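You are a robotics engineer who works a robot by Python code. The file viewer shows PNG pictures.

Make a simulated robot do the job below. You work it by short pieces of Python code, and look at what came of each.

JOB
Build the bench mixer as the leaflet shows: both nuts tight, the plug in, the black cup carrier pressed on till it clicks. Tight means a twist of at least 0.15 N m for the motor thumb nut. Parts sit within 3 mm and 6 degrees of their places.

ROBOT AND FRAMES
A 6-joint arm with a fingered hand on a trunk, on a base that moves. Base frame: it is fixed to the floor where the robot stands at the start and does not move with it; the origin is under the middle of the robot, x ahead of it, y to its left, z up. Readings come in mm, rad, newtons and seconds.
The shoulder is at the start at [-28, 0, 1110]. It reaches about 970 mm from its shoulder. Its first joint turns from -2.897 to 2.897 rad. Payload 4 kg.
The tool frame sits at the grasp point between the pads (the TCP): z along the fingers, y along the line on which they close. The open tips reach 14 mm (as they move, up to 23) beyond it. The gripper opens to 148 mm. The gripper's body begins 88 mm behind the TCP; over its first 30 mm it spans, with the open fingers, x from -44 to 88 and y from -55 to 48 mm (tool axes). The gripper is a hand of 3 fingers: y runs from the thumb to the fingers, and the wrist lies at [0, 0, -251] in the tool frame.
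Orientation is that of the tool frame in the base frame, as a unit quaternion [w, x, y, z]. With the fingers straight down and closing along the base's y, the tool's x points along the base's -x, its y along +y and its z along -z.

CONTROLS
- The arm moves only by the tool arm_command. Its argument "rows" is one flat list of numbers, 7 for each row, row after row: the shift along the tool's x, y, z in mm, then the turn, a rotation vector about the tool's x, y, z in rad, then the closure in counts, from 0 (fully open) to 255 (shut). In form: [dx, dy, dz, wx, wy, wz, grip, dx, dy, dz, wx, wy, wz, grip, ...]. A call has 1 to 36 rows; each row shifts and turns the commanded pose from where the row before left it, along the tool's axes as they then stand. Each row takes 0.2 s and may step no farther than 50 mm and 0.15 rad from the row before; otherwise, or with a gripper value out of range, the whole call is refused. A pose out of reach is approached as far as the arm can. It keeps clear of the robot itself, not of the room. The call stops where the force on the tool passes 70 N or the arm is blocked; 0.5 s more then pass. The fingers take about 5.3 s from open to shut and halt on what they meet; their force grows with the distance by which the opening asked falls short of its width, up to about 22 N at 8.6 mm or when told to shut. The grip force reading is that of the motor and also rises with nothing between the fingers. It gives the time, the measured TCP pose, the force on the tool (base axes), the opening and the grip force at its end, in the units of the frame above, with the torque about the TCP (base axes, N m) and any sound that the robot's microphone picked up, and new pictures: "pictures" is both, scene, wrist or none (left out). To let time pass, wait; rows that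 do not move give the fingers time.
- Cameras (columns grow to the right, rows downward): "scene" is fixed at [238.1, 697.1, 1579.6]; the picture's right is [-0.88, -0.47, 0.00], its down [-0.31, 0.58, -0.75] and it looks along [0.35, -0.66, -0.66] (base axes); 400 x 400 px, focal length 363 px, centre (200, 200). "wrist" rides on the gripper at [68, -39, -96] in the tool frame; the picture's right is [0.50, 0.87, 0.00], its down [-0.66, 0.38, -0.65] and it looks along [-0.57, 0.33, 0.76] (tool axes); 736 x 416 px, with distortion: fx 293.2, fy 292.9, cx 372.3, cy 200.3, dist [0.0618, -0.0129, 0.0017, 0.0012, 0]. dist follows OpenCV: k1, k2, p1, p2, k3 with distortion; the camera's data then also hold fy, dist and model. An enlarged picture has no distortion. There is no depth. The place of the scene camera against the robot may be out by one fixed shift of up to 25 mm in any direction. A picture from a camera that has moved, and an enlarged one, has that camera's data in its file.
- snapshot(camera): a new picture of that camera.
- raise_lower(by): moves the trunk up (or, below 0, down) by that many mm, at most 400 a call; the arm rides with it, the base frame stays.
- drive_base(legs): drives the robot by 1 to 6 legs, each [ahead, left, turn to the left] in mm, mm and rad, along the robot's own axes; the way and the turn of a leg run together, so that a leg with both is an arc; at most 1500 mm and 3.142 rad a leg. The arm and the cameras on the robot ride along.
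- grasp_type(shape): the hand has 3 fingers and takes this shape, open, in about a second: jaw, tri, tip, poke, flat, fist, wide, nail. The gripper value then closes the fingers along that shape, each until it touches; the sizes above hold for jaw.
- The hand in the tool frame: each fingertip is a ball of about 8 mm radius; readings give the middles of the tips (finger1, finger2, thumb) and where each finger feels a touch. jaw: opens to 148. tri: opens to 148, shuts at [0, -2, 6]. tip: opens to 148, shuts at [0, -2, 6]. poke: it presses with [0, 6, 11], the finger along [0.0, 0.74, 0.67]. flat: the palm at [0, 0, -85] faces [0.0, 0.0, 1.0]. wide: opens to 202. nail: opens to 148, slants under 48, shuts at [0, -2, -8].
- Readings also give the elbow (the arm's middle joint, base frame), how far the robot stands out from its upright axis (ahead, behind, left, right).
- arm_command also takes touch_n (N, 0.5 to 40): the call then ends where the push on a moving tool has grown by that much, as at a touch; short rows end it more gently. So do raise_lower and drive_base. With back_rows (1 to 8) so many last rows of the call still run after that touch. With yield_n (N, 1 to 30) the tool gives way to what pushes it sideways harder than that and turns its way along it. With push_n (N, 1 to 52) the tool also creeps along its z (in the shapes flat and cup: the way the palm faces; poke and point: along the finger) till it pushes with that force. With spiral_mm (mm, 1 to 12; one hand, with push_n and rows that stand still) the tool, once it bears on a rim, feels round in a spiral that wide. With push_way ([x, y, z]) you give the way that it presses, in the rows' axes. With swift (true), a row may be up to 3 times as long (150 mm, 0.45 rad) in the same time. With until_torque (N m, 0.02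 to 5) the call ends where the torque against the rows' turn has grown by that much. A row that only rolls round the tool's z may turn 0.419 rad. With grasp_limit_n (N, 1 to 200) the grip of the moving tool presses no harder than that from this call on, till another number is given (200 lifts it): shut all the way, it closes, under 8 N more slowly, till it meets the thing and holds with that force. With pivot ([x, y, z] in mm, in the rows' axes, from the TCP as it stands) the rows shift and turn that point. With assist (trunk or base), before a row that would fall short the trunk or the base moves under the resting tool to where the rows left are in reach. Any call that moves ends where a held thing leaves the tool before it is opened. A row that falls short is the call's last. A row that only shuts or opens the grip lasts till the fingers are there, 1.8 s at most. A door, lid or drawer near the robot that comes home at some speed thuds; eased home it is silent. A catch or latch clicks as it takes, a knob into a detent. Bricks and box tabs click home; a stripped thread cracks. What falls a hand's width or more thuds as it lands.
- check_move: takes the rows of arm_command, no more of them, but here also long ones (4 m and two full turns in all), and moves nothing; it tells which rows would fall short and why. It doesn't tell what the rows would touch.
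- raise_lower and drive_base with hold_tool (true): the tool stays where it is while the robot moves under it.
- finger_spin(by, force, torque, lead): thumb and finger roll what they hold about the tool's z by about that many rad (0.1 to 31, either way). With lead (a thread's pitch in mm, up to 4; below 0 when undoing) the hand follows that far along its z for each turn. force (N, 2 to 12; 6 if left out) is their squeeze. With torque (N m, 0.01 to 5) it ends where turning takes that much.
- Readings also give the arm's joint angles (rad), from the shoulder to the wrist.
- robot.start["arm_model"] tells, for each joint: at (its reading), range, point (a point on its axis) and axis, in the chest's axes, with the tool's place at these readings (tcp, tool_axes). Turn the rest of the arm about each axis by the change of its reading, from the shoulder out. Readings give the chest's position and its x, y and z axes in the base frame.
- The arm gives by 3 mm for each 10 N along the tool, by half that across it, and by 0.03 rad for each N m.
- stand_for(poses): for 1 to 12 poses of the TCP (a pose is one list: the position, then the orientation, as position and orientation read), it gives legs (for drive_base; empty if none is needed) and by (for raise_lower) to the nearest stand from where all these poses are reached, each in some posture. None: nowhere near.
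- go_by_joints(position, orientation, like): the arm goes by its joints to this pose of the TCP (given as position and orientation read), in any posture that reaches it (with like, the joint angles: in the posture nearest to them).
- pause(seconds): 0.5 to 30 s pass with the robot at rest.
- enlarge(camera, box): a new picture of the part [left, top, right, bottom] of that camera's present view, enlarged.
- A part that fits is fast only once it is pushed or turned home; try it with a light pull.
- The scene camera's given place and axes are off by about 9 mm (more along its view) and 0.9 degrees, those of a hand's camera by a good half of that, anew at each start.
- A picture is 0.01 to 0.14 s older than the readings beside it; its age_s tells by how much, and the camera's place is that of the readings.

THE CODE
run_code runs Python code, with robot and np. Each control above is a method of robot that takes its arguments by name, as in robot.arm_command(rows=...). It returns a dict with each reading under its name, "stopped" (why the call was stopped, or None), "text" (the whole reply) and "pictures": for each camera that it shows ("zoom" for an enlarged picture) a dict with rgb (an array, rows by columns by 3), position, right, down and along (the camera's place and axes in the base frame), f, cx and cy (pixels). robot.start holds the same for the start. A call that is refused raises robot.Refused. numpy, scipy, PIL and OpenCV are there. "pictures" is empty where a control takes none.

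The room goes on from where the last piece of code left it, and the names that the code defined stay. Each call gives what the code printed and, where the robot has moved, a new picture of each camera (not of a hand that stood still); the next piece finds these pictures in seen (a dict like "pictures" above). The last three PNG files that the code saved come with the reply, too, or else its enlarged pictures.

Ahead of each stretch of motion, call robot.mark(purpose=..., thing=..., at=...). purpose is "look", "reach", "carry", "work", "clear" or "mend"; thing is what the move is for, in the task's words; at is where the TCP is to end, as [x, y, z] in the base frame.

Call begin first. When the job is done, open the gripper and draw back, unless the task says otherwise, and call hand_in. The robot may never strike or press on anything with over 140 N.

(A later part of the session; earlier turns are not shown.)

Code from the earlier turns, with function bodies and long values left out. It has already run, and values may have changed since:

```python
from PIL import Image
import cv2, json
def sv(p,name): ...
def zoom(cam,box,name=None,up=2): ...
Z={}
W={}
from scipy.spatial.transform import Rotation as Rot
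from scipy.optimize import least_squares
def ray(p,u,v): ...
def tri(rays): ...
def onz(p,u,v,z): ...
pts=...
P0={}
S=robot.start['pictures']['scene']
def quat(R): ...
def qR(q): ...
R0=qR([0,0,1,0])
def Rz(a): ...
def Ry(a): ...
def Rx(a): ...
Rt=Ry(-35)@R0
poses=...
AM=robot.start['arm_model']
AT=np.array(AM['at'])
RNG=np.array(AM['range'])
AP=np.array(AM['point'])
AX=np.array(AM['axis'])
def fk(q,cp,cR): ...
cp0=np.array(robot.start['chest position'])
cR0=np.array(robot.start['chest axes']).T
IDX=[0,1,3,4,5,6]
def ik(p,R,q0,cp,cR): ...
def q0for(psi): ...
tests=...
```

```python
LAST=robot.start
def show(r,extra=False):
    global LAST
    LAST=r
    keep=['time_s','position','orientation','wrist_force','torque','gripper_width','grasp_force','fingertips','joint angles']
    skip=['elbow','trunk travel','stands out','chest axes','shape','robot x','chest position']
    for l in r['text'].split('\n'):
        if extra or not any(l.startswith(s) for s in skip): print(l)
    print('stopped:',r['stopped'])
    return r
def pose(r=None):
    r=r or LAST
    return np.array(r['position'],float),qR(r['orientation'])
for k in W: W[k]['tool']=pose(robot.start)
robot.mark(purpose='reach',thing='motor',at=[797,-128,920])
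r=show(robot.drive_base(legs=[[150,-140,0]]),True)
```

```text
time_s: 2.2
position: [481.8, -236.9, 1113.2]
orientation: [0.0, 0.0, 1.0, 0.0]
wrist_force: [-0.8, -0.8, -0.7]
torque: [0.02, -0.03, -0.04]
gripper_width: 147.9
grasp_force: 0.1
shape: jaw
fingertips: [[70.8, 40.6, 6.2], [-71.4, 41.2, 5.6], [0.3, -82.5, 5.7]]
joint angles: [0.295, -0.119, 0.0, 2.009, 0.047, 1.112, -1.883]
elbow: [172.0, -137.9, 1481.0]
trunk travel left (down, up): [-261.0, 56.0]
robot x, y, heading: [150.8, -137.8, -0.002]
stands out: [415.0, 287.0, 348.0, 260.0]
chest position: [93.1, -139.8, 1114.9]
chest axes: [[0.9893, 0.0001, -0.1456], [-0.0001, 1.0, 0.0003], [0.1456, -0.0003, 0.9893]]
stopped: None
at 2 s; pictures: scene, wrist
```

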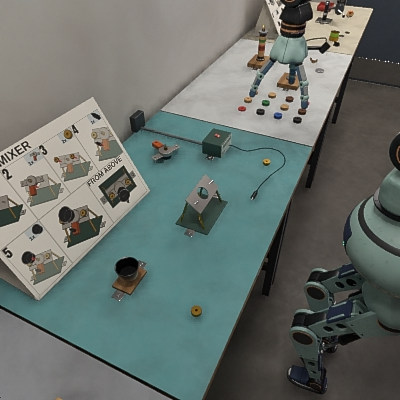

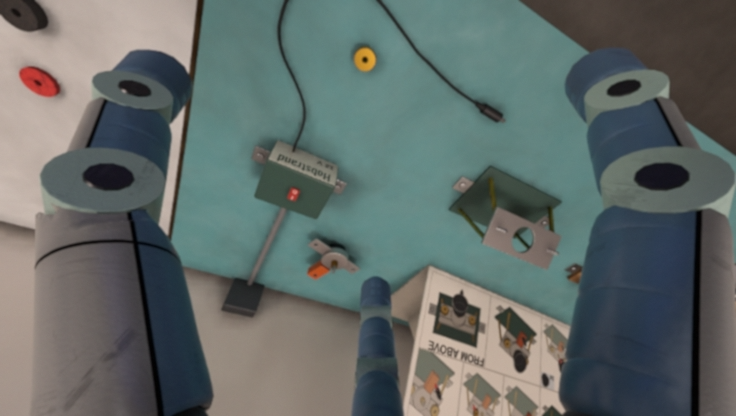

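```python
DB={}
for k in Z: DB['s0_'+k]=dict(Z[k],cam='scene',view='s')
for k in W: DB['w0_'+k]=dict(W[k],cam='wrist',view='w0')
def shot(name,cam,box,file=None):
    p=dict(robot.enlarge(camera=cam,box=[int(round(b)) for b in box])['pictures']['zoom'])
    p['cam']=cam;p['view']='s' if cam=='scene' else name.split('_')[0];p['tool']=pose();DB[name]=p
    if file:
        im=Image.fromarray(p['rgb']);im.resize((im.width*2,im.height*2),Image.BICUBIC).save(file)
    return p
def wbox(u,v,w=124):
    h=w*416/736
    l=min(max(u-w/2,0),736-w);t=min(max(v-h/2,0),416-h)
    return [l,t,l+w,t+h]
def sbox(u,v,w=66):
    l=min(max(u-w/2,0),400-w);t=min(max(v-w/2,0),400-w)
    return [l,t,l+w,t+w]
shot('w1_stand','wrist',wbox(505,217,190),'a.png');shot('w1_motor','wrist',wbox(332,258),'b.png');shot('w1_plug','wrist',wbox(430,85,180),'c.png')
print({k:(v if k!='rgb' else v.shape) for k,v in DB['w1_stand'].items()})
print(r['orientation'],r['position'])
```

```text
{'position': array([ 413.8, -276.1, 1210.6]), 'right': array([-0.5  ,  0.866,  0.   ]), 'down': array([0.654, 0.378, 0.655]), 'along': array([ 0.567,  0.328, -0.755]), 'f': 1133.4, 'cx': -130.2, 'cy': 144.1, 'age_s': 0.051, 'rgb': (416, 736, 3), 'cam': 'wrist', 'view': 'w1', 'tool': (array([ 481.8, -236.9, 1113.2]), array([[-1.,  0.,  0.],
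       [ 0.,  1.,  0.],
       [ 0.,  0., -1.]]))}
[0.0, 0.0, 1.0, 0.0] [481.8, -236.9, 1113.2]
at 2 s; pictures: a.png, b.png, c.png
```

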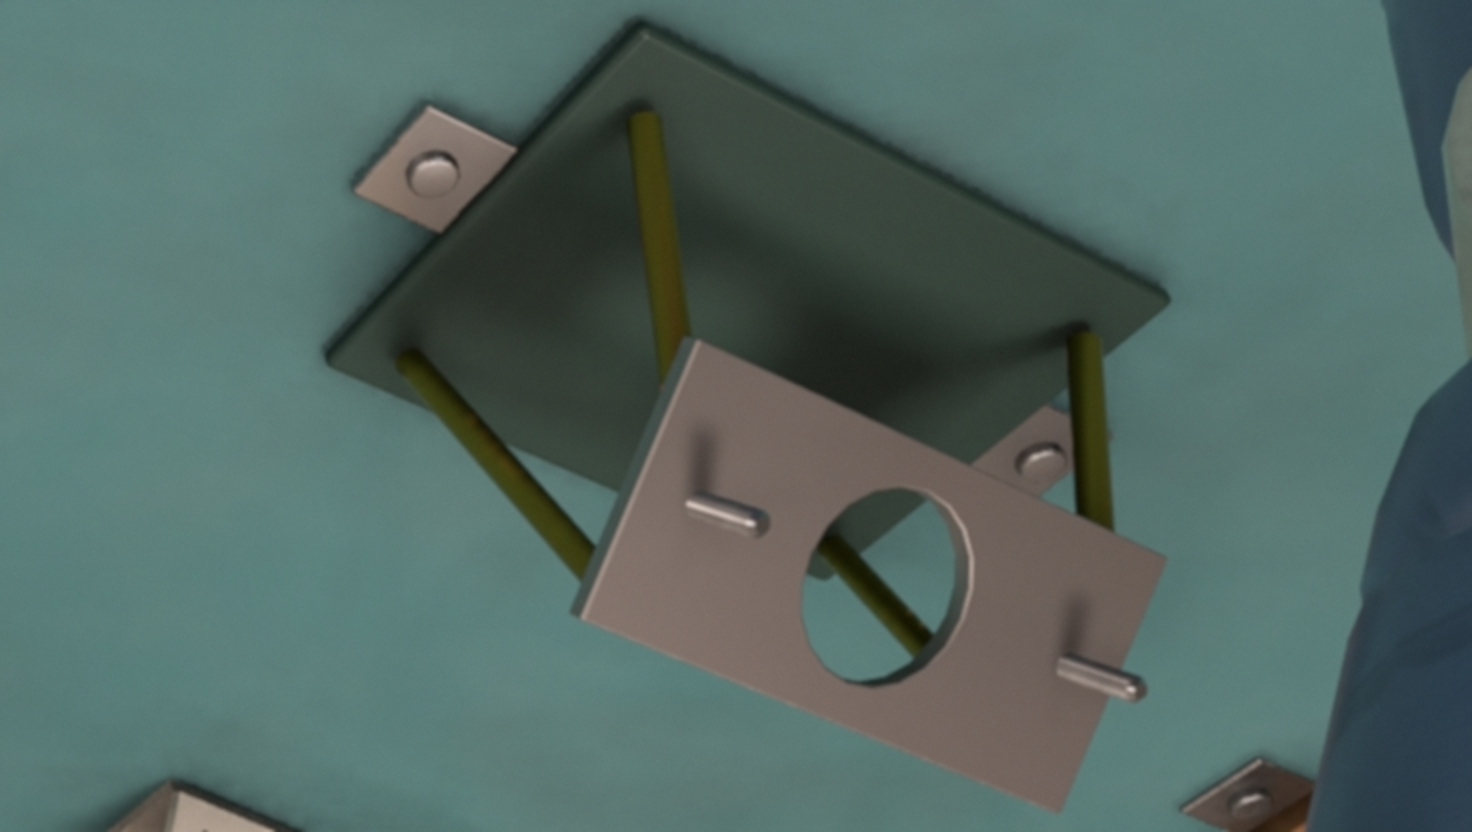

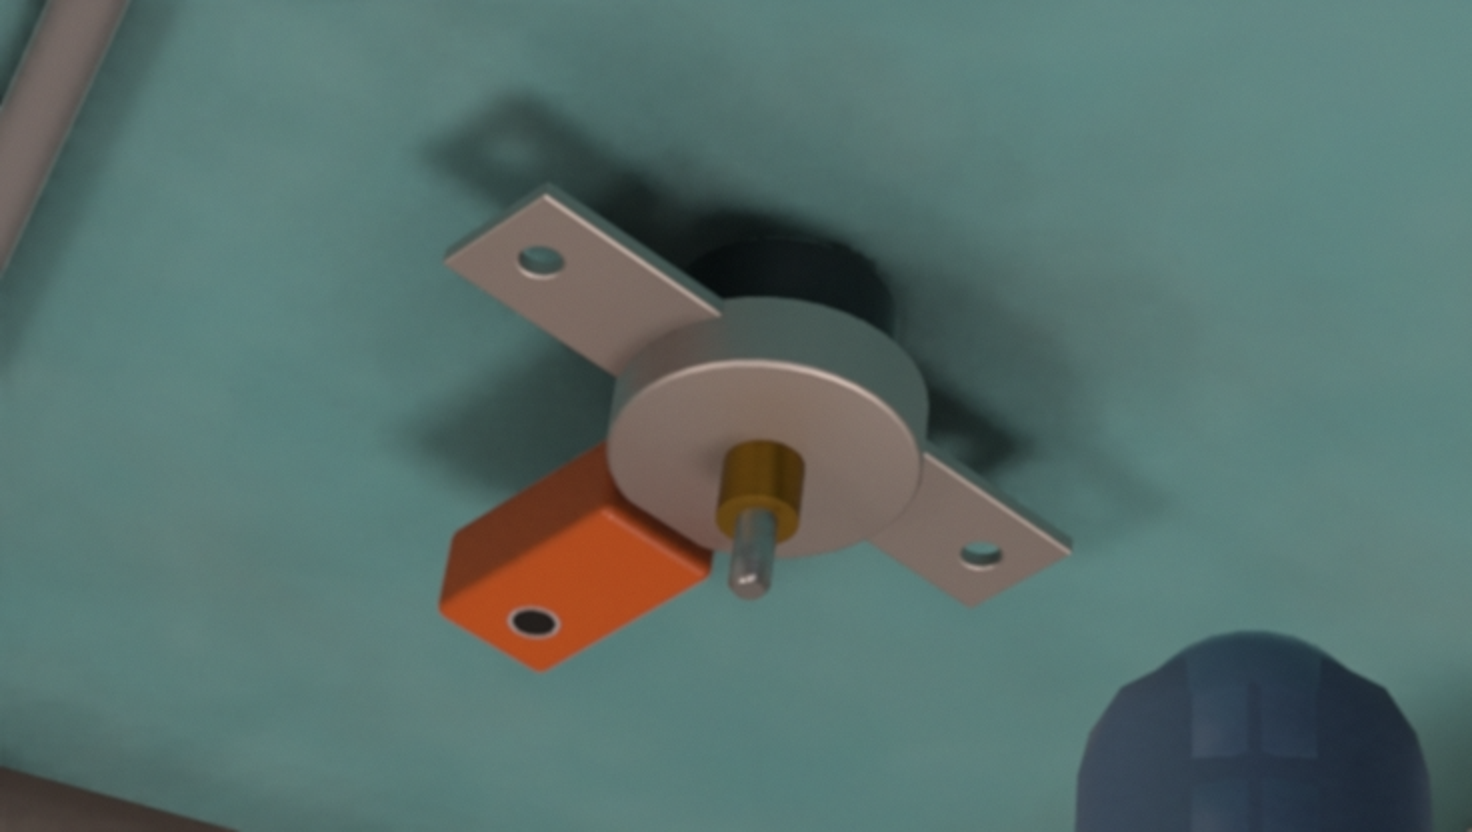

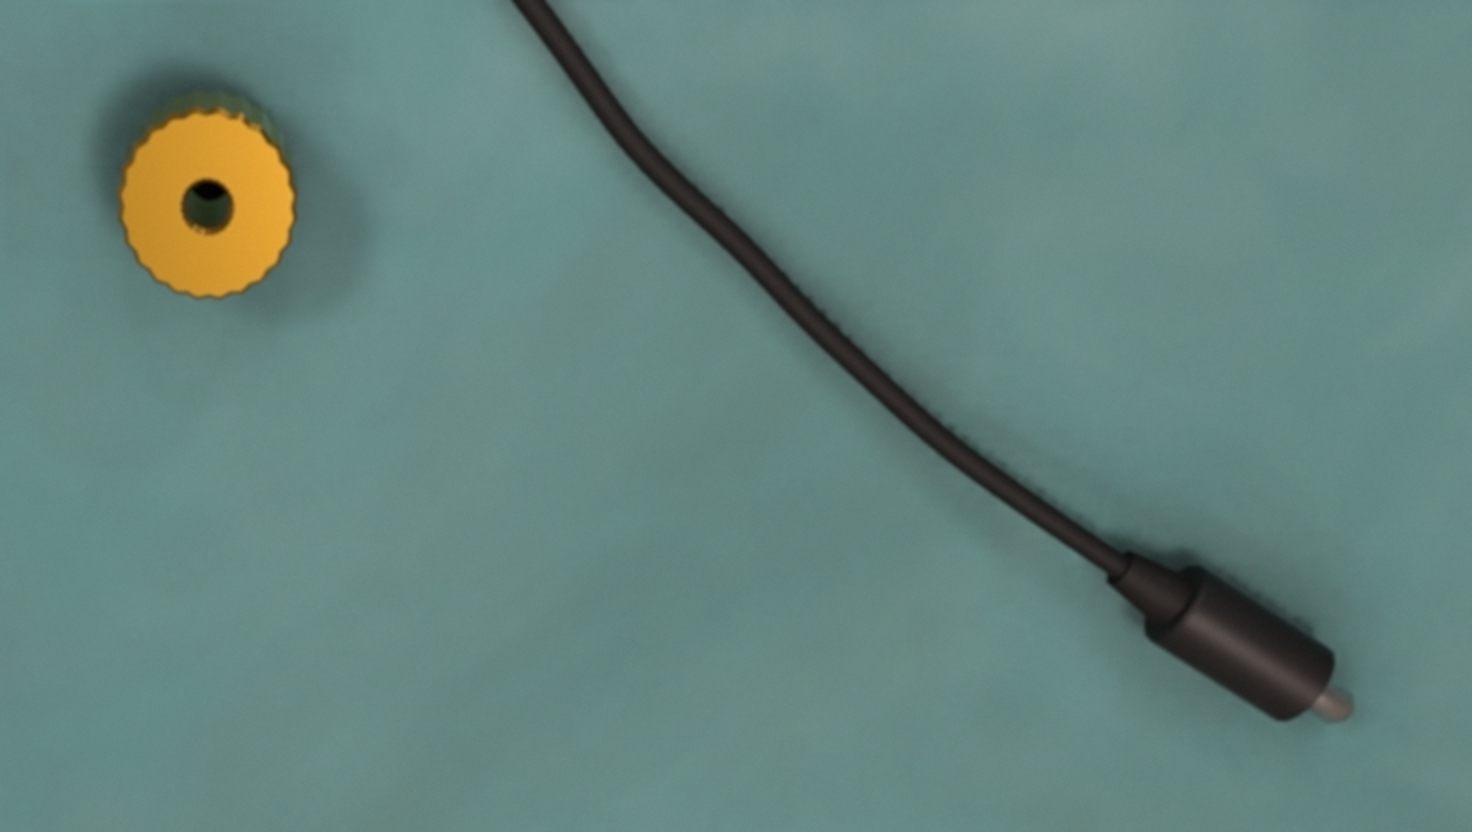

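```python
OBS=[]  # (pic, point, u, v)
for k,(a,ua,b,ub) in pts.items():
    if k in('baseFR','baseFL'): continue
    OBS.append(('s0_'+a,k,ua[0]/2,ua[1]/2));OBS.append(('w0_'+b,k,*ub))
OBS+= [('s0_cup','cupc',386/2,285/2),('w0_cup','cupc',339,298),('s0_nut2','nut2',202,194),('w0_nut2','nut2',404,203),
('s0_cup','cboltR',556/2,252/2),('w0_cup','cboltR',190,134),('s0_cup','cboltL',277/2,627/2),('w0_cup','cboltL',401,205)]
def add(pic,d,s=2):
    global OBS
    OBS=[o for o in OBS if not(o[0]==pic and o[1] in d)]
    for k,(u,v) in d.items(): OBS.append((pic,k,u/s,v/s))
add('w1_stand',{'plateTR':(583,618),'plateBR':(698,341),'plateBL':(1167,559),'plateTL':(1060,813),'studRtip':(759,523),'studLtip':(1139,688),'studRb':(696,503),'studLb':(1066,665),'boltR':(433,176),'boltL':(1043,464),'cboltR':(1251,804)})
add('w1_motor',{'holeA':(541,262),'holeB':(981,556),'sock':(533,622),'shaft':(749,586)})
add('w1_plug',{'nut1':(208,206),'plugtip':(1343,709),'plugrear':(1121,568)})
MOUNT_P=np.array([68,-39.3,-96.])
_r=np.array([0.5,0.8660,0]);_a=np.array([-0.567,0.3274,0.7558]);_a/=np.linalg.norm(_a);_d=np.cross(_a,_r)
MOUNT_R=np.c_[_r,_d,_a]
def cam0(p):
    C=np.c_[p['right'],p['down'],p['along']];U,_,Vt=np.linalg.svd(C);C=U@Vt;o=np.array(p['position'],float)
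    if p['cam']=='wrist':
        tp,tR=p['tool'];o=(o+tp+tR@MOUNT_P)/2
        C=Rot.from_matrix([C,tR@MOUNT_R]).mean().as_matrix()
    return o,C
CAL={'s':np.zeros(6),'w':np.zeros(6),'v':{}}
def cam(p,cal=None):
    cal=cal or CAL
    if 'c0' not in p: p['c0']=cam0(p)
    o,C=p['c0']
    x=cal['s'] if p['cam']=='scene' else cal['w']
    o=o+C@x[:3];C=C@Rot.from_rotvec(x[3:]).as_matrix()
    if p['cam']=='wrist' and p['view'] in cal['v']:
        x=cal['v'][p['view']];o=o+x[:3];C=Rot.from_rotvec(x[3:]).as_matrix()@C
    return o,C
def proj(p,X,cal=None,oc=None):
    if isinstance(p,str): p=DB[p]
    o,C=oc or cam(p,cal);Y=(np.asarray(X)-o)@C
    return np.stack([p['cx']+p['f']*Y[...,0]/Y[...,2],p['cy']+p['f']*Y[...,1]/Y[...,2]],-1)
def cray(p,u,v):
    if isinstance(p,str): p=DB[p]
    o,C=cam(p);d=C@np.array([(u-p['cx'])/p['f'],(v-p['cy'])/p['f'],1]);return o,d/np.linalg.norm(d)
def hit(p,u,v,p0,n=(0,0,1)):
    o,d=cray(p,u,v);n=np.array(n,float)
    if np.isscalar(p0): p0=np.array([0,0,p0])
    return o+d*((p0-o)@n)/(d@n)
SIG={'studRtip':2,'studLtip':2,'studRb':1.5,'studLb':1.5,'shaft':2,'plugtip':3,'plugrear':2,'cupc':3}
LEVEL=[('plateTR','plateTL'),('plateBR','plateBL'),('boltL','boltR'),('holeA','holeB'),('nut1','nut2'),('cboltR','cboltL'),('cboltR','boltL')]
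PT={}
EXTRA=[]
def BA(verbose=True):
    global CAL,PT
    from collections import Counter
    cnt=Counter(o[1] for o in OBS);obs=[o for o in OBS if cnt[o[1]]>=2]
    names=sorted({o[1] for o in obs});views=sorted({DB[o[0]]['view'] for o in obs}-{'s'})
    X0=[tri([cray(o[0],o[2],o[3]) for o in obs if o[1]==n])[0] for n in names]
    def unpack(x):
        cal={'s':x[:6],'w':x[6:12],'v':{v:x[12+6*i:18+6*i] for i,v in enumerate(views)}}
        X=x[12+6*len(views):].reshape(-1,3);return cal,dict(zip(names,X))
    pics={o[0] for o in obs}
    def f(x):
        cal,X=unpack(x);res=[]
        oc={k:cam(DB[k],cal) for k in pics}
        for pic,n,u,v in obs: res+=list((proj(DB[pic],X[n],oc=oc[pic])-[u,v])/SIG.get(n,0.7))
        res+=list(x[:3]/18)+list(x[3:6]/0.013)+list(x[6:9]/4)+list(x[9:12]/0.008)
        for v in views: res+=list(cal['v'][v][:3]/(1.0 if v=='w0' else 0.45))+list(cal['v'][v][3:]/0.0012)
        for a,b in LEVEL:
            if a in X and b in X: res.append((X[a][2]-X[b][2])/0.15)
        for e in EXTRA: res+=list(np.atleast_1d(e(cal,X)))
        return np.array(res)
    x0=np.r_[CAL['s'],CAL['w'],np.concatenate([CAL['v'].get(v,np.zeros(6)) for v in views]),np.ravel(X0)]
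    s=least_squares(f,x0,x_scale='jac',loss='soft_l1',f_scale=2.0);CAL,PT=unpack(s.x)
    sd=np.sqrt(np.diag(np.linalg.inv(s.jac.T@s.jac)));csd,psd=unpack(sd)
    print('cost',s.cost,'n',len(s.fun)-len(s.x));print('scene',CAL['s'],csd['s']);print('wrist',CAL['w'][:3],CAL['w'][3:]*1000,csd['w'][:3],csd['w'][3:]*1000)
    if verbose:
        for v in views: print(v,CAL['v'][v][:3],CAL['v'][v][3:]*1000)
        for n in names: print(n,PT[n].round(1),psd[n].round(1))
    for i,o in enumerate(obs):
        e=s.fun[2*i:2*i+2]
        if np.abs(e).max()>2.2: print('  big',o,e)
BA()
```

```text
cost 10.293357996509478 n 64
scene [-1.643  4.654 17.981 -0.017 -0.005  0.015] [6.046 4.736 7.012 0.003 0.004 0.004]
wrist [ 0.461  0.41  -0.565] [ 2.209 -3.265 -1.747] [3.935 3.924 3.929] [3.329 3.329 3.635]
w0 [-0.33  -0.066 -0.366] [-0.4    1.005 -0.462]
w1 [0.063 0.018 0.082] [ 0.302 -1.002  0.443]
boltL [573.9 136.3 868.4] [4.6 4.6 4.5]
boltR [579.5 -28.6 868.4] [4.4 4.2 4.5]
cboltL [625.6 373.7 868.3] [5.1 5.4 4.5]
cboltR [628.8 279.3 868.4] [4.9 5.1 4.5]
cupc [626.5 327.2 915.3] [5.  5.3 4.5]
holeA [ 790.8 -169.1  886.2] [4.8 4.4 4.7]
holeB [820.4 -83.6 886.2] [5.  4.5 4.7]
nut1 [ 498.3 -237.3  876.4] [4.2 4.  4.4]
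nut2 [450.  332.  876.4] [4.8 5.1 4.4]
plateBL [553.7 111.1 922.9] [4.4 4.5 4.4]
plateBR [557.7  -4.7 922.9] [4.3 4.2 4.4]
plateTL [595.2 113.  953.3] [4.5 4.5 4.3]
plateTR [598.9  -3.1 953.3] [4.4 4.3 4.3]
plugrear [476.8 -97.8 869.3] [4.2 4.1 4.5]
plugtip [476.7 -53.  868.1] [4.3 4.2 4.6]
shaft [ 805.3 -126.5  916.3] [5.  4.4 4.7]
sock [ 852.1 -142.4  899.9] [5.  4.5 4.7]
studLb [574.9  99.4 938.2] [4.5 4.5 4.4]
studLtip [565.3  98.9 950.8] [4.5 4.5 4.3]
studRb [578.    9.  937.7] [4.4 4.3 4.4]
studRtip [568.8   8.6 950.5] [4.4 4.3 4.4]
at 2 s; pictures: none, as the robot has not moved
```

```python
from scipy.spatial.transform import Slerp
from scipy.interpolate import PchipInterpolator, CubicSpline
GRIP=0
def g_of(w): return float(np.clip(255*(1-w/148.),0,255))
def rows_from(path,start=None):
    p,R=start or pose();rows=[]
    for (p1,R1,g) in path:
        rows+=list(R.T@(p1-p))+list(Rot.from_matrix(R.T@R1).as_rotvec())+[g];p,R=p1,R1
    return [float(x) for x in rows]
def ease(n,k=0.25):
    t=(np.arange(n)+0.5)/n;v=np.minimum(1,np.minimum(t,1-t)/k+0.15);s=np.cumsum(v);return s/s[-1]
def sample(fun,vmax=40,wmax=0.14,k=0.25):
    # fun(s)->(p,R,g), s in 0..1 ; time-parametrised with eased ends
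    ss=np.linspace(0,1,301);Ps=[fun(s) for s in ss]
    c=np.r_[0,np.cumsum([max(np.linalg.norm(b[0]-a[0])/vmax,Rot.from_matrix(a[1].T@b[1]).magnitude()/wmax,1e-9) for a,b in zip(Ps,Ps[1:])])]
    n=max(1,int(np.ceil(c[-1])))
    while np.max(np.diff(np.r_[0,ease(n,k)]))*c[-1]>1.0: n+=1
    return [fun(float(np.interp(e*c[-1],c,ss))) for e in ease(n,k)]
def bez(P,s):
    P=[np.array(p,float) for p in P]
    while len(P)>1: P=[a*(1-s)+b*s for a,b in zip(P,P[1:])]
    return P[0]
def line(p1,R1=None,g=None,via=[],**kw):
    p0,Ra=pose();R1=Ra if R1 is None else R1;g=GRIP if g is None else g
    w=Rot.from_matrix(Ra.T@R1).as_rotvec()
    return sample(lambda s:(bez([p0]+list(via)+[p1],s),Ra@Rot.from_rotvec(w*s).as_matrix(),g),**kw)
def chest(): return np.array(LAST['chest position']),np.array(LAST['chest axes']).T
def sim(path,every=3):
    q=np.array(LAST['joint angles']);cp,cR=chest()
    for i,(p,R,g) in enumerate(path):
        q1,e,m=ik(p,R,q,cp,cR);dq=np.abs(q1-q).max();q=q1
        if i%every==0 or i==len(path)-1 or m<0.08: print(i,p.round(0),q.round(2),e,m,round(dq,2))
def run(path,**kw):
    global GRIP
    r=robot.arm_command(rows=rows_from(path),**kw);GRIP=path[-1][2];show(r)
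    p,R=pose();print('err',(p-path[-1][0]).round(1),(Rot.from_matrix(R@path[-1][1].T).as_rotvec()*1000).round(1))
    return r
path=line([805,-126,965],Rz(-109)@R0,g_of(78),via=[[780,-135,1070]])
sim(path);print(robot.check_move(rows=rows_from(path))['text'])
robot.mark(purpose='reach',thing='motor',at=[805,-126,900])
r=run(path)
```

```text
0 [ 492. -234. 1112.] [ 0.28 -0.1   0.    1.99  0.04  1.11 -1.83] 0.0 0.58 0.05
3 [ 573. -206. 1097.] [ 0.16  0.1   0.    1.78  0.03  1.12 -1.42] 0.0 0.79 0.18
6 [ 670. -172. 1071.] [ 0.06  0.36  0.    1.46  0.01  1.18 -0.91] 0.0 0.83 0.16
9 [ 742. -148. 1039.] [ 0.01  0.59  0.    1.16  0.    1.25 -0.44] 0.0 0.76 0.15
12 [ 787. -132. 1001.] [-0.01  0.77  0.    0.92 -0.    1.3   0.  ] 0.0 0.71 0.14
15 [ 804. -126.  969.] [-0.02  0.87  0.    0.83 -0.    1.3   0.32] 0.0 0.71 0.07
16 [ 805. -126.  965.] [-0.02  0.88  0.    0.82 -0.    1.3   0.35] 0.0 0.71 0.04
every row is in reach
fingertips at the last pose, as now bent (base frame): [[867.0, -71.0, 960.0], [821.0, -205.0, 960.0], [727.0, -98.0, 960.0]]
time_s: 5.9
position: [805.2, -125.0, 965.4]
orientation: [-0.001, 0.814, 0.581, -0.002]
wrist_force: [1.0, 0.3, -0.3]
torque: [-0.01, 0.0, -0.01]
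gripper_width: 77.5
grasp_force: 0.1
fingertips: [[39.8, 23.4, 5.6], [-39.3, 22.6, 6.1], [-0.5, -47.0, 6.1]]
joint angles: [-0.023, 0.887, 0.0, 0.803, -0.007, 1.311, 0.356]
joints allow a turn about the tool's z of: [2.618, -3.316]
stopped: None
err [0.2 1.  0.4] [-0.7  4.4  0.6]
at 6 s; pictures: scene, wrist
```

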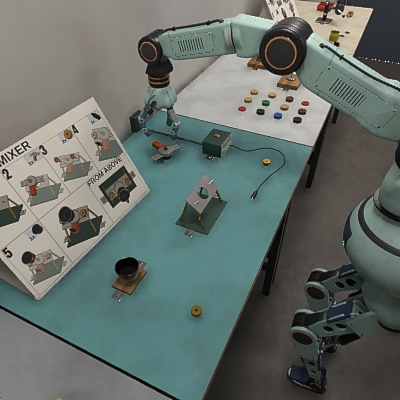

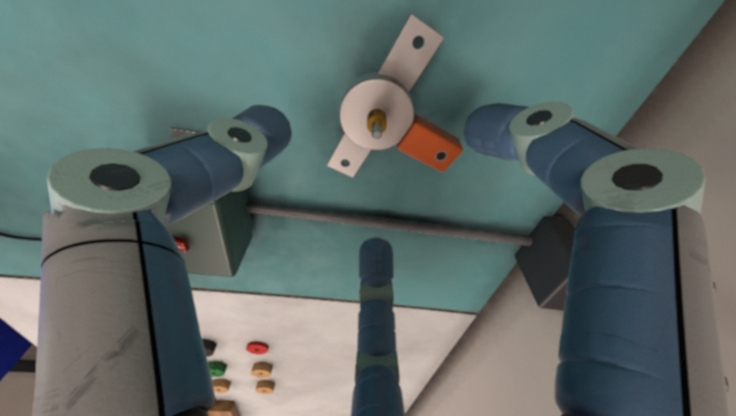

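```python
shot('w2_motor','wrist',wbox(395,100,340),'a.png');shot('s2_motor','scene',sbox(163,135),'b.png');shot('w2_tips','wrist',wbox(376,185,420),'c.png')
for k in ['holeA','holeB','sock','shaft']: print(k,2*proj('w2_motor',PT[k]))
print(LAST['text'])
```

```text
holeA [512.581 693.953]
holeB [838.564 166.083]
sock [941.071 666.286]
shaft [650.141 570.473]
time_s: 5.9
position: [805.2, -125.0, 965.4]
orientation: [-0.001, 0.814, 0.581, -0.002]
wrist_force: [1.0, 0.3, -0.3]
torque: [-0.01, 0.0, -0.01]
gripper_width: 77.5
grasp_force: 0.1
shape: jaw
fingertips: [[39.8, 23.4, 5.6], [-39.3, 22.6, 6.1], [-0.5, -47.0, 6.1]]
joint angles: [-0.023, 0.887, 0.0, 0.803, -0.007, 1.311, 0.356]
elbow: [463.4, -131.6, 1270.4]
joints allow a turn about the tool's z of: [2.618, -3.316]
trunk travel left (down, up): [-261.0, 56.0]
robot x, y, heading: [151.0, -138.0, -0.002]
stands out: [720.0, 287.0, 348.0, 260.0]
chest position: [93.2, -139.6, 1114.9]
chest axes: [[0.9894, 0.0, -0.1455], [0.0, 1.0, 0.0], [0.1455, 0.0, 0.9894]]
at 6 s; pictures: a.png, b.png, c.png
```

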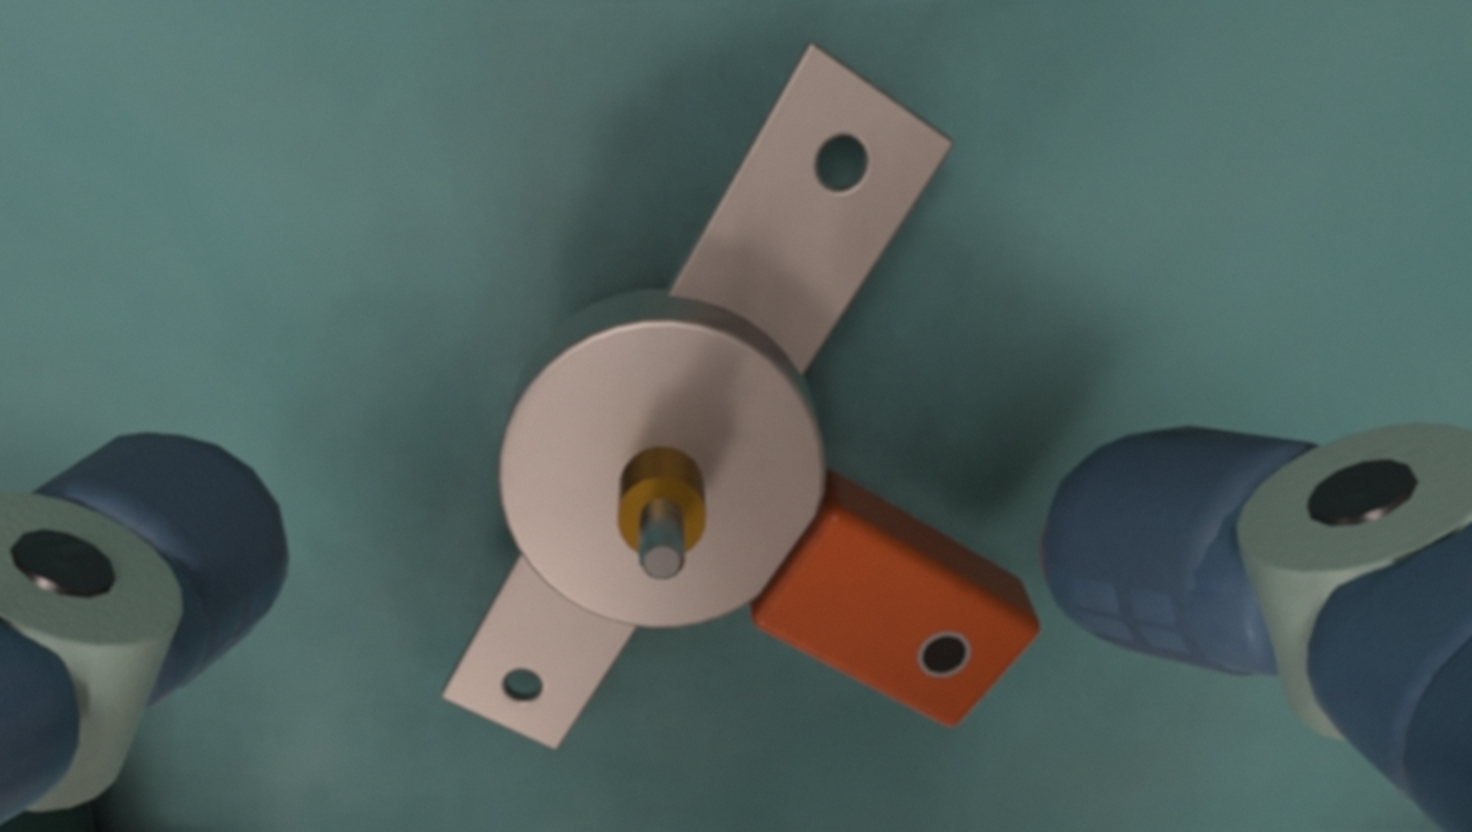

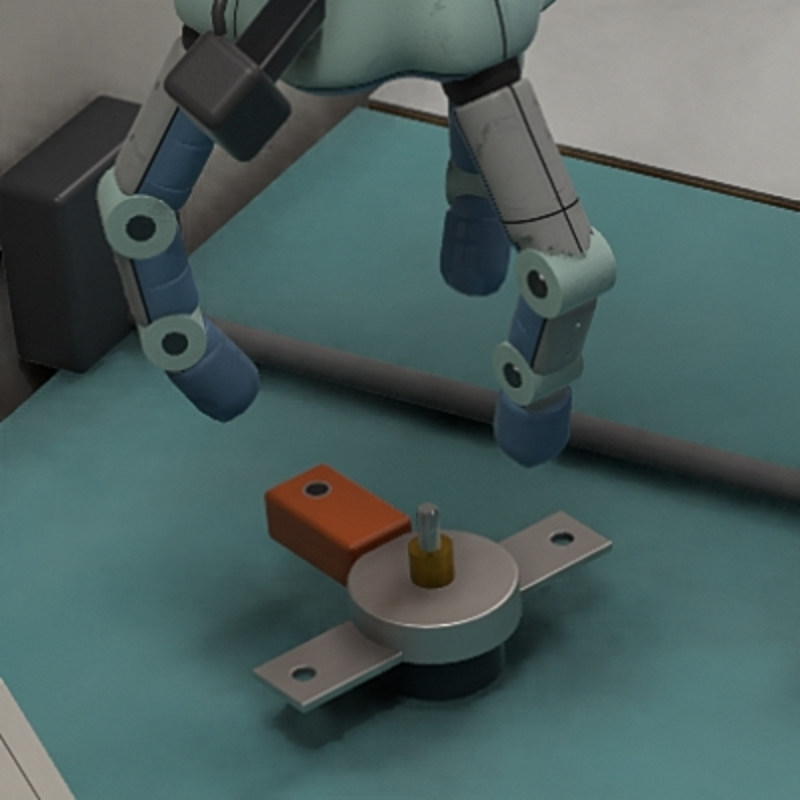

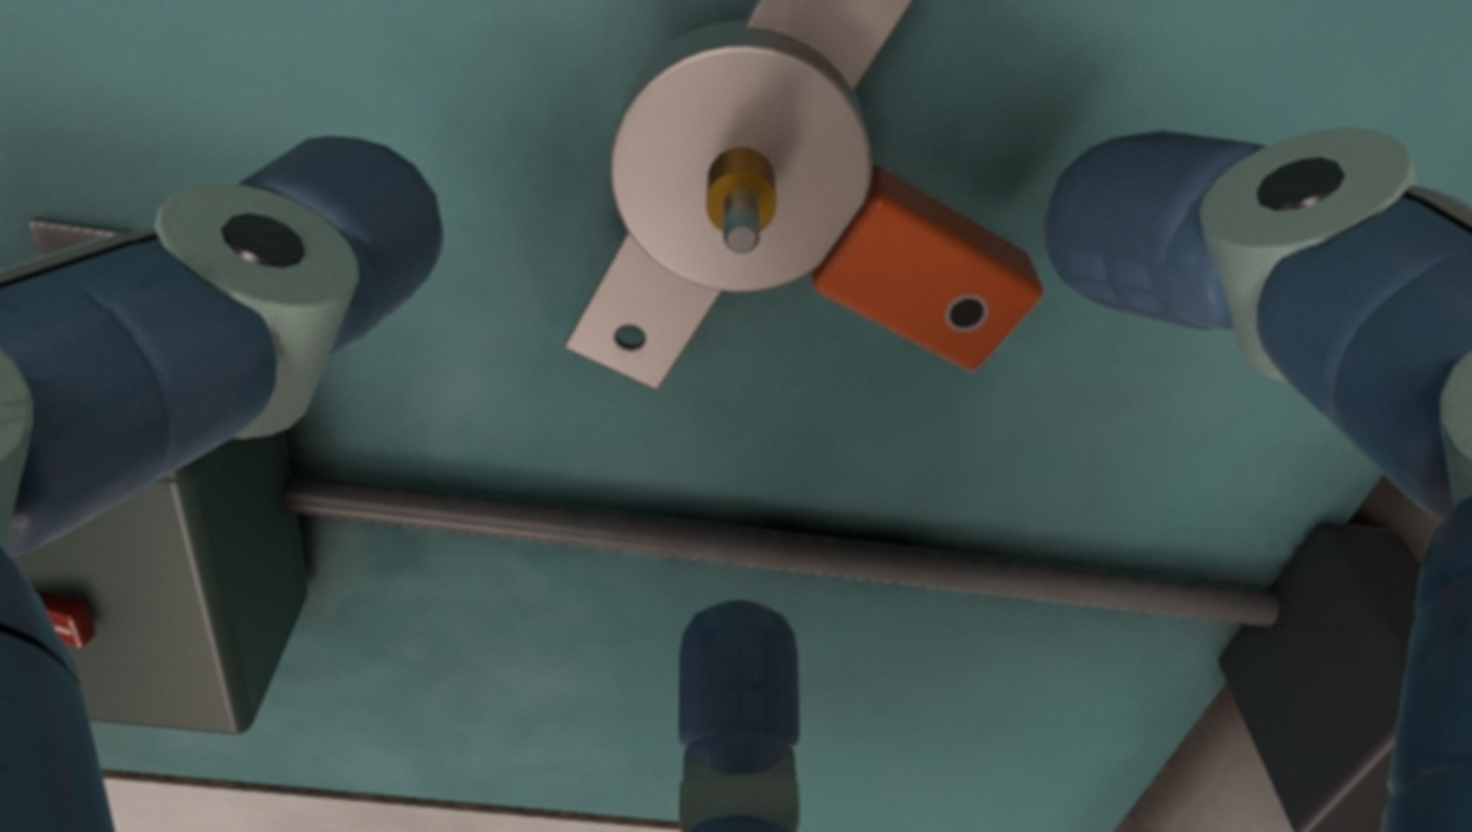

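```python
add('w2_motor',{'holeA':(522,685),'holeB':(841,163),'sock':(944,654),'shaft':(661,562),'eA1':(441,696),'eA2':(556,750),'eB1':(811,43),'eB2':(953,143),'bush':(662,517)})
add('w1_motor',{'eA1':(546,194),'eA2':(444,263),'eB1':(1073,550),'eB2':(971,607),'bush':(757,519)})
add('s0_motor',{'eA1':(589,350),'eA2':(538,318),'eB1':(280,514),'eB2':(229,477)})
add('w0_motor',{'eA1':(230,121),'eA2':(198,146),'eB1':(495,254),'eB2':(460,277)},1)
SIG['bush']=2
def tipsW(r=None):
    r=r or LAST;p,R=pose(r);return p+np.array(r['fingertips'])@R.T
T2=tipsW()
def known(pic,X,uv,sig):
    X=np.array(X);uv=np.array(uv)/2
    def e(cal,_):
        p=DB[pic]
        c=cal if p['cam']=='scene' else dict(cal,v={})
        return ((proj(p,X,c)-uv)/sig).ravel()
    return e
print(2*proj('s2_motor',T2),2*proj('w2_tips',T2))
EXTRA=[known('s2_motor',T2,[(226,387),(473,262),(532,430)],2.0),known('w2_tips',T2,[(1138,226),(739,657),(352,228)],5)]
LEVEL+=[('eA1','eB2'),('eA2','eB1'),('eA1','eA2')]
BA()
print(2*proj('s2_motor',T2),2*proj('w2_tips',T2))
```

```text
[[233.21  394.964]
 [472.437 283.99 ]
 [531.315 441.557]] [[1097.301  242.601]
 [ 730.407  638.962]
 [ 362.402  236.914]]
cost 28.974578736565334 n 108
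scene [-10.303   3.049  24.585  -0.02    0.003   0.013] [3.833 2.356 3.222 0.002 0.003 0.002]
wrist [-1.102  1.175  3.6  ] [ 9.763 -3.329  4.406] [0.754 0.654 1.238] [1.713 2.344 2.731]
w0 [ 0.267 -0.01   0.154] [-0.151  0.808 -0.654]
w1 [-0.06  -0.121 -0.281] [-0.181 -0.592  0.405]
w2 [0.08  0.089 0.366] [-0.072 -0.218  0.113]
boltL [576.  134.6 864.1] [1.4 1.  1. ]
boltR [580.9 -30.  864.2] [0.9 0.7 1. ]
bush [ 806.1 -128.6  898.7] [0.8 0.9 1.2]
cboltL [628.7 371.2 863.9] [2.1 1.5 1. ]
cboltR [631.5 276.9 864. ] [1.8 1.3 1. ]
cupc [629.9 324.8 910.7] [2.1 1.7 1.4]
eA1 [ 778.2 -175.9  879.9] [0.5 0.6 0.9]
eA2 [ 798.5 -182.9  879.8] [0.6 0.7 1. ]
eB1 [813.4 -74.3 879.7] [0.8 0.8 1. ]
eB2 [833.8 -81.4 879.9] [0.8 0.9 1. ]
holeA [ 791.2 -171.2  880.3] [0.6 0.7 1. ]
holeB [820.7 -86.1 880.3] [0.7 0.8 1. ]
nut1 [ 498.8 -237.9  873.2] [0.7 0.6 1. ]
nut2 [453.3 330.5 873.3] [2.  1.5 1. ]
plateBL [556.2 109.6 918.9] [1.3 1.  1. ]
plateBR [559.6  -6.  918.9] [1.  0.7 1. ]
plateTL [597.9 111.3 948.9] [1.3 0.9 1. ]
plateTR [601.   -4.6 948.9] [1.  0.7 1. ]
plugrear [478.  -98.6 866.1] [1.  0.8 1.3]
plugtip [478.1 -53.8 864.9] [1.2 1.1 1.6]
shaft [ 805.9 -128.9  910.5] [0.8 0.8 1.1]
sock [ 852.5 -144.8  893.6] [0.7 0.9 1. ]
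studLb [577.4  97.8 934. ] [1.3 1.  1.1]
studLtip [568.   97.3 946.6] [1.4 1.1 1.1]
studRb [580.1   7.6 933.5] [1.1 0.8 1.1]
studRtip [571.    7.3 946.4] [1.2 0.9 1.2]
[[229.525 379.958]
 [469.801 268.846]
 [530.501 427.89 ]] [[1121.614  231.381]
 [ 741.152  644.619]
 [ 362.345  230.249]]
at 6 s; pictures: none, as the robot has not moved
```

```python
from scipy.ndimage import map_coordinates, gaussian_filter
def frame(n):
    n=np.array(n,float);n/=np.linalg.norm(n);a=np.cross([0,1,0],n) if abs(n[1])<0.9 else np.cross([1,0,0],n);a/=np.linalg.norm(a);return a,np.cross(n,a),n
def circle(c,r,n=(0,0,1),k=60):
    a,b,_=frame(n);t=np.linspace(0,2*np.pi,k+1);return np.array(c)+r*(np.outer(np.cos(t),a)+np.outer(np.sin(t),b))
def seg(a,b,k=12): return np.linspace(np.array(a,float),np.array(b,float),k)
def draw(pic,curves,file,crop=None,s=2):
    p=DB[pic];im=cv2.resize(p['rgb'],None,fx=s,fy=s,interpolation=cv2.INTER_CUBIC).copy()
    for i,c in enumerate(curves):
        col=(255,255,0)
        if isinstance(c,tuple): c,col=c
        uv=proj(p,np.atleast_2d(c))*s-0.5
        if len(uv)==1: cv2.drawMarker(im,tuple(int(round(x)) for x in uv[0]),col,cv2.MARKER_CROSS,9,1)
        else: cv2.polylines(im,[np.round(uv*16).astype(np.int32)],False,col,1,cv2.LINE_AA,4)
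    if crop: im=im[crop[1]:crop[3],crop[0]:crop[2]]
    Image.fromarray(im).save(file)
def edgefit(model,x0,pics,rng=(8,4,3),minG=3,prior=None,verbose=True):
    # model(x,pic)-> list of 3D polylines
    x=np.array(x0,float)
    for R_ in rng:
        data=[]
        for pic in pics:
            p=DB[pic]
            if 'sm' not in p: p['sm']=gaussian_filter(p['rgb'].astype(float),(0.8,0.8,0))
            H,Wd=p['rgb'].shape[:2];oc=cam(p)
            for ci,c in enumerate(model(x,pic)):
                uv=proj(p,c,oc=oc);t=np.gradient(uv,axis=0);t/=np.linalg.norm(t,axis=1)[:,None]+1e-9;nn=np.c_[-t[:,1],t[:,0]]
                ds=np.arange(-R_,R_+0.01,0.25);Q=uv[:,None,:]+nn[:,None,:]*ds[None,:,None]
                V=np.stack([map_coordinates(p['sm'][...,ch],[Q[...,1]-0.5,Q[...,0]-0.5],order=1,mode='nearest') for ch in range(3)],-1)
                G=np.linalg.norm(gaussian_filter(V,(0,2,0),order=(0,1,0),mode='nearest'),axis=-1)*4
                j=G.argmax(1);ok=(G.max(1)>minG)&(j>1)&(j<len(ds)-2)&(uv[:,0]>3)&(uv[:,1]>3)&(uv[:,0]<Wd-3)&(uv[:,1]<H-3)
                data.append((pic,oc,ci,ok,Q[np.arange(len(j)),j],nn))
        def f(x):
            res=[];M={pic:model(x,pic) for pic in pics}
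            for pic,oc,ci,ok,q,nn in data: res.append((((proj(DB[pic],M[pic][ci],oc=oc)-q)*nn).sum(1))[ok])
            if prior: res.append(np.atleast_1d(prior(x)))
            return np.concatenate(res)
        s=least_squares(f,x,loss='cauchy',f_scale=max(0.5,R_/5),x_scale='jac');x=s.x
    if verbose: print('fit',x.round(3),'n',len(s.fun),'med',np.median(np.abs(s.fun)).round(2),'inl',(np.abs(s.fun)<1).mean().round(2))
    return x
mp=['w2_motor','w1_motor','s0_motor','w0_motor']
x=edgefit(lambda x,pic:[circle(x[:3],x[3])],[806,-128.6,889,23],mp)
for pic,fn in zip(mp,'abc'): draw(pic,[circle(x[:3],x[3]),circle(x[:3]-[0,0,12],x[3]),circle(PT['holeA'],3.2),circle(PT['holeB'],3.2),circle(PT['sock'],3),circle(x[:3]-[0,0,30],16),circle(PT['bush'],6),circle(PT['shaft'],3)],fn+'.png')
```

```text
fit [ 806.121 -128.885  888.475   22.654] n 238 med 0.29 inl 0.8
at 6 s; pictures: a.png, b.png, c.png
```

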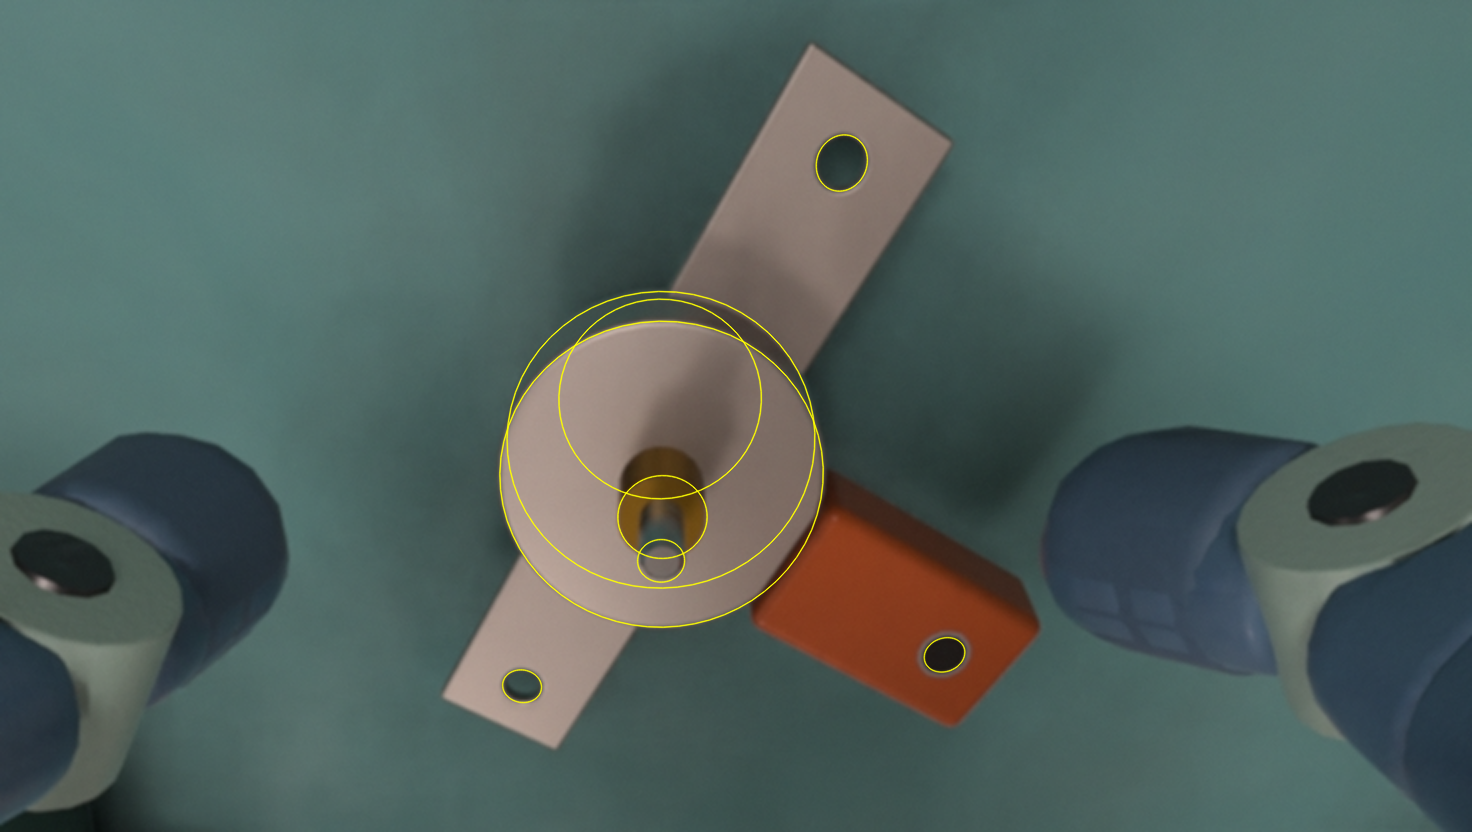

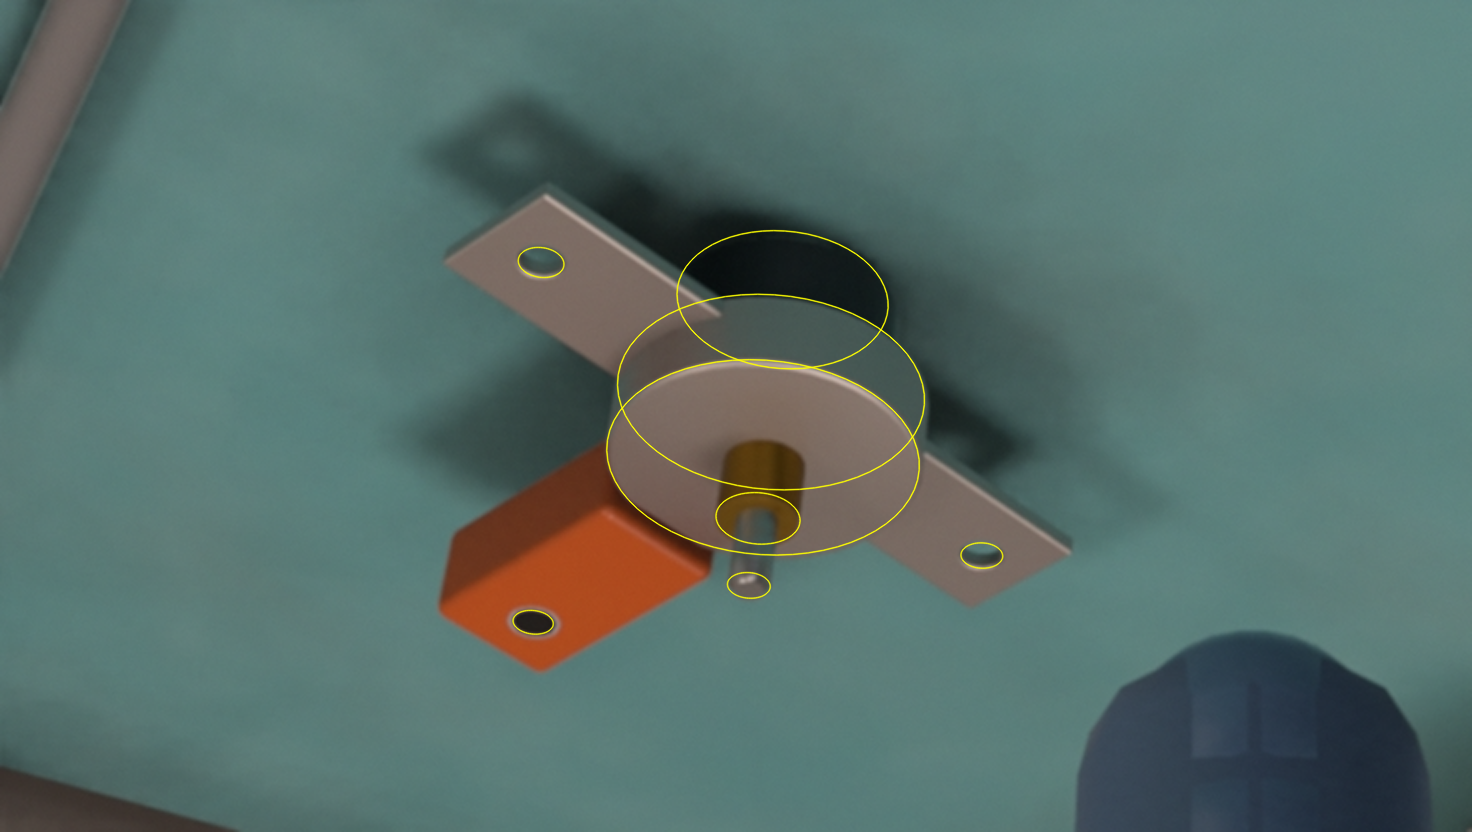

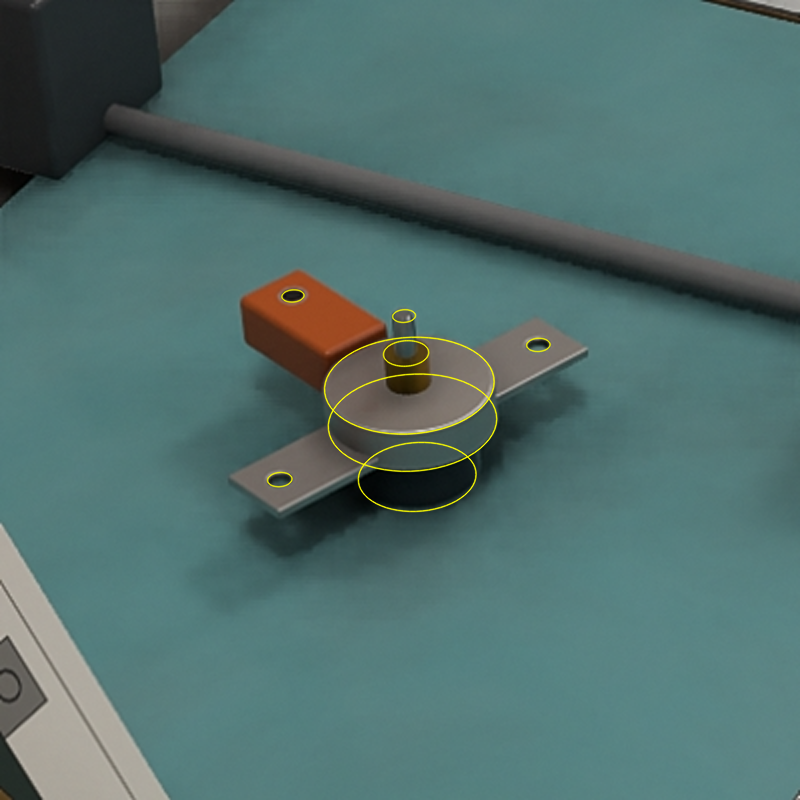

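```python
for k in ['w0_stand','w1_stand','w1_motor','w2_motor','w2_tips']:
    p=DB[k];tp,tR=p['tool'];print(k,tR.T@(p['position']-tp),Rot.from_matrix((tR@MOUNT_R).T@np.c_[p['right'],p['down'],p['along']]).as_rotvec()*1000)
d=PT['holeB']-PT['holeA'];az=np.degrees(np.arctan2(d[1],d[0]));print(az)
Rg=Rz(az-180)@R0
robot.mark(purpose='reach',thing='motor',at=[806,-128.7,893.5])
r=run(line([806,-128.7,893.5],Rg,g_of(58),via=[[806,-128.7,940]],vmax=14))
shot('w3_motor','wrist',wbox(385,180,520),'a.png');shot('s3_motor','scene',sbox(163,140),'b.png')
for k in ['holeA','holeB','sock','shaft']: print(k,2*proj('w3_motor',PT[k]))
```

```text
w0_stand [ 68.8 -38.1 -96.8] [ 0.286 -0.507 -2.617]
w1_stand [ 68.  -39.2 -97.4] [-0.838  0.318  0.096]
w1_motor [ 68.  -39.2 -97.4] [-0.838  0.318  0.096]
w2_motor [ 67.008 -40.502 -96.581] [-3.733 -0.595 -0.895]
w2_tips [ 67.008 -40.502 -96.581] [-3.733 -0.595 -0.895]
70.85101640236557
time_s: 7.7
position: [807.6, -128.9, 893.5]
orientation: [0.0, 0.816, 0.578, 0.002]
wrist_force: [-0.3, 0.5, -0.1]
torque: [-0.02, -0.01, -0.02]
gripper_width: 56.5
grasp_force: 0.1
fingertips: [[31.8, 17.8, 6.1], [-32.1, 17.4, 6.4], [0.4, -37.0, 6.7]]
joint angles: [-0.016, 0.953, 0.0, 0.878, -0.002, 1.159, 0.354]
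joints allow a turn about the tool's z of: [2.618, -3.316]
stopped: None
err [ 1.6 -0.2  0. ] [ 2.3 -3.3 -4. ]
holeA [588.624 570.881]
holeB [886.219 139.671]
sock [972.978 566.328]
shaft [709.947 533.974]
at 8 s; pictures: scene, wrist, a.png, b.png
```

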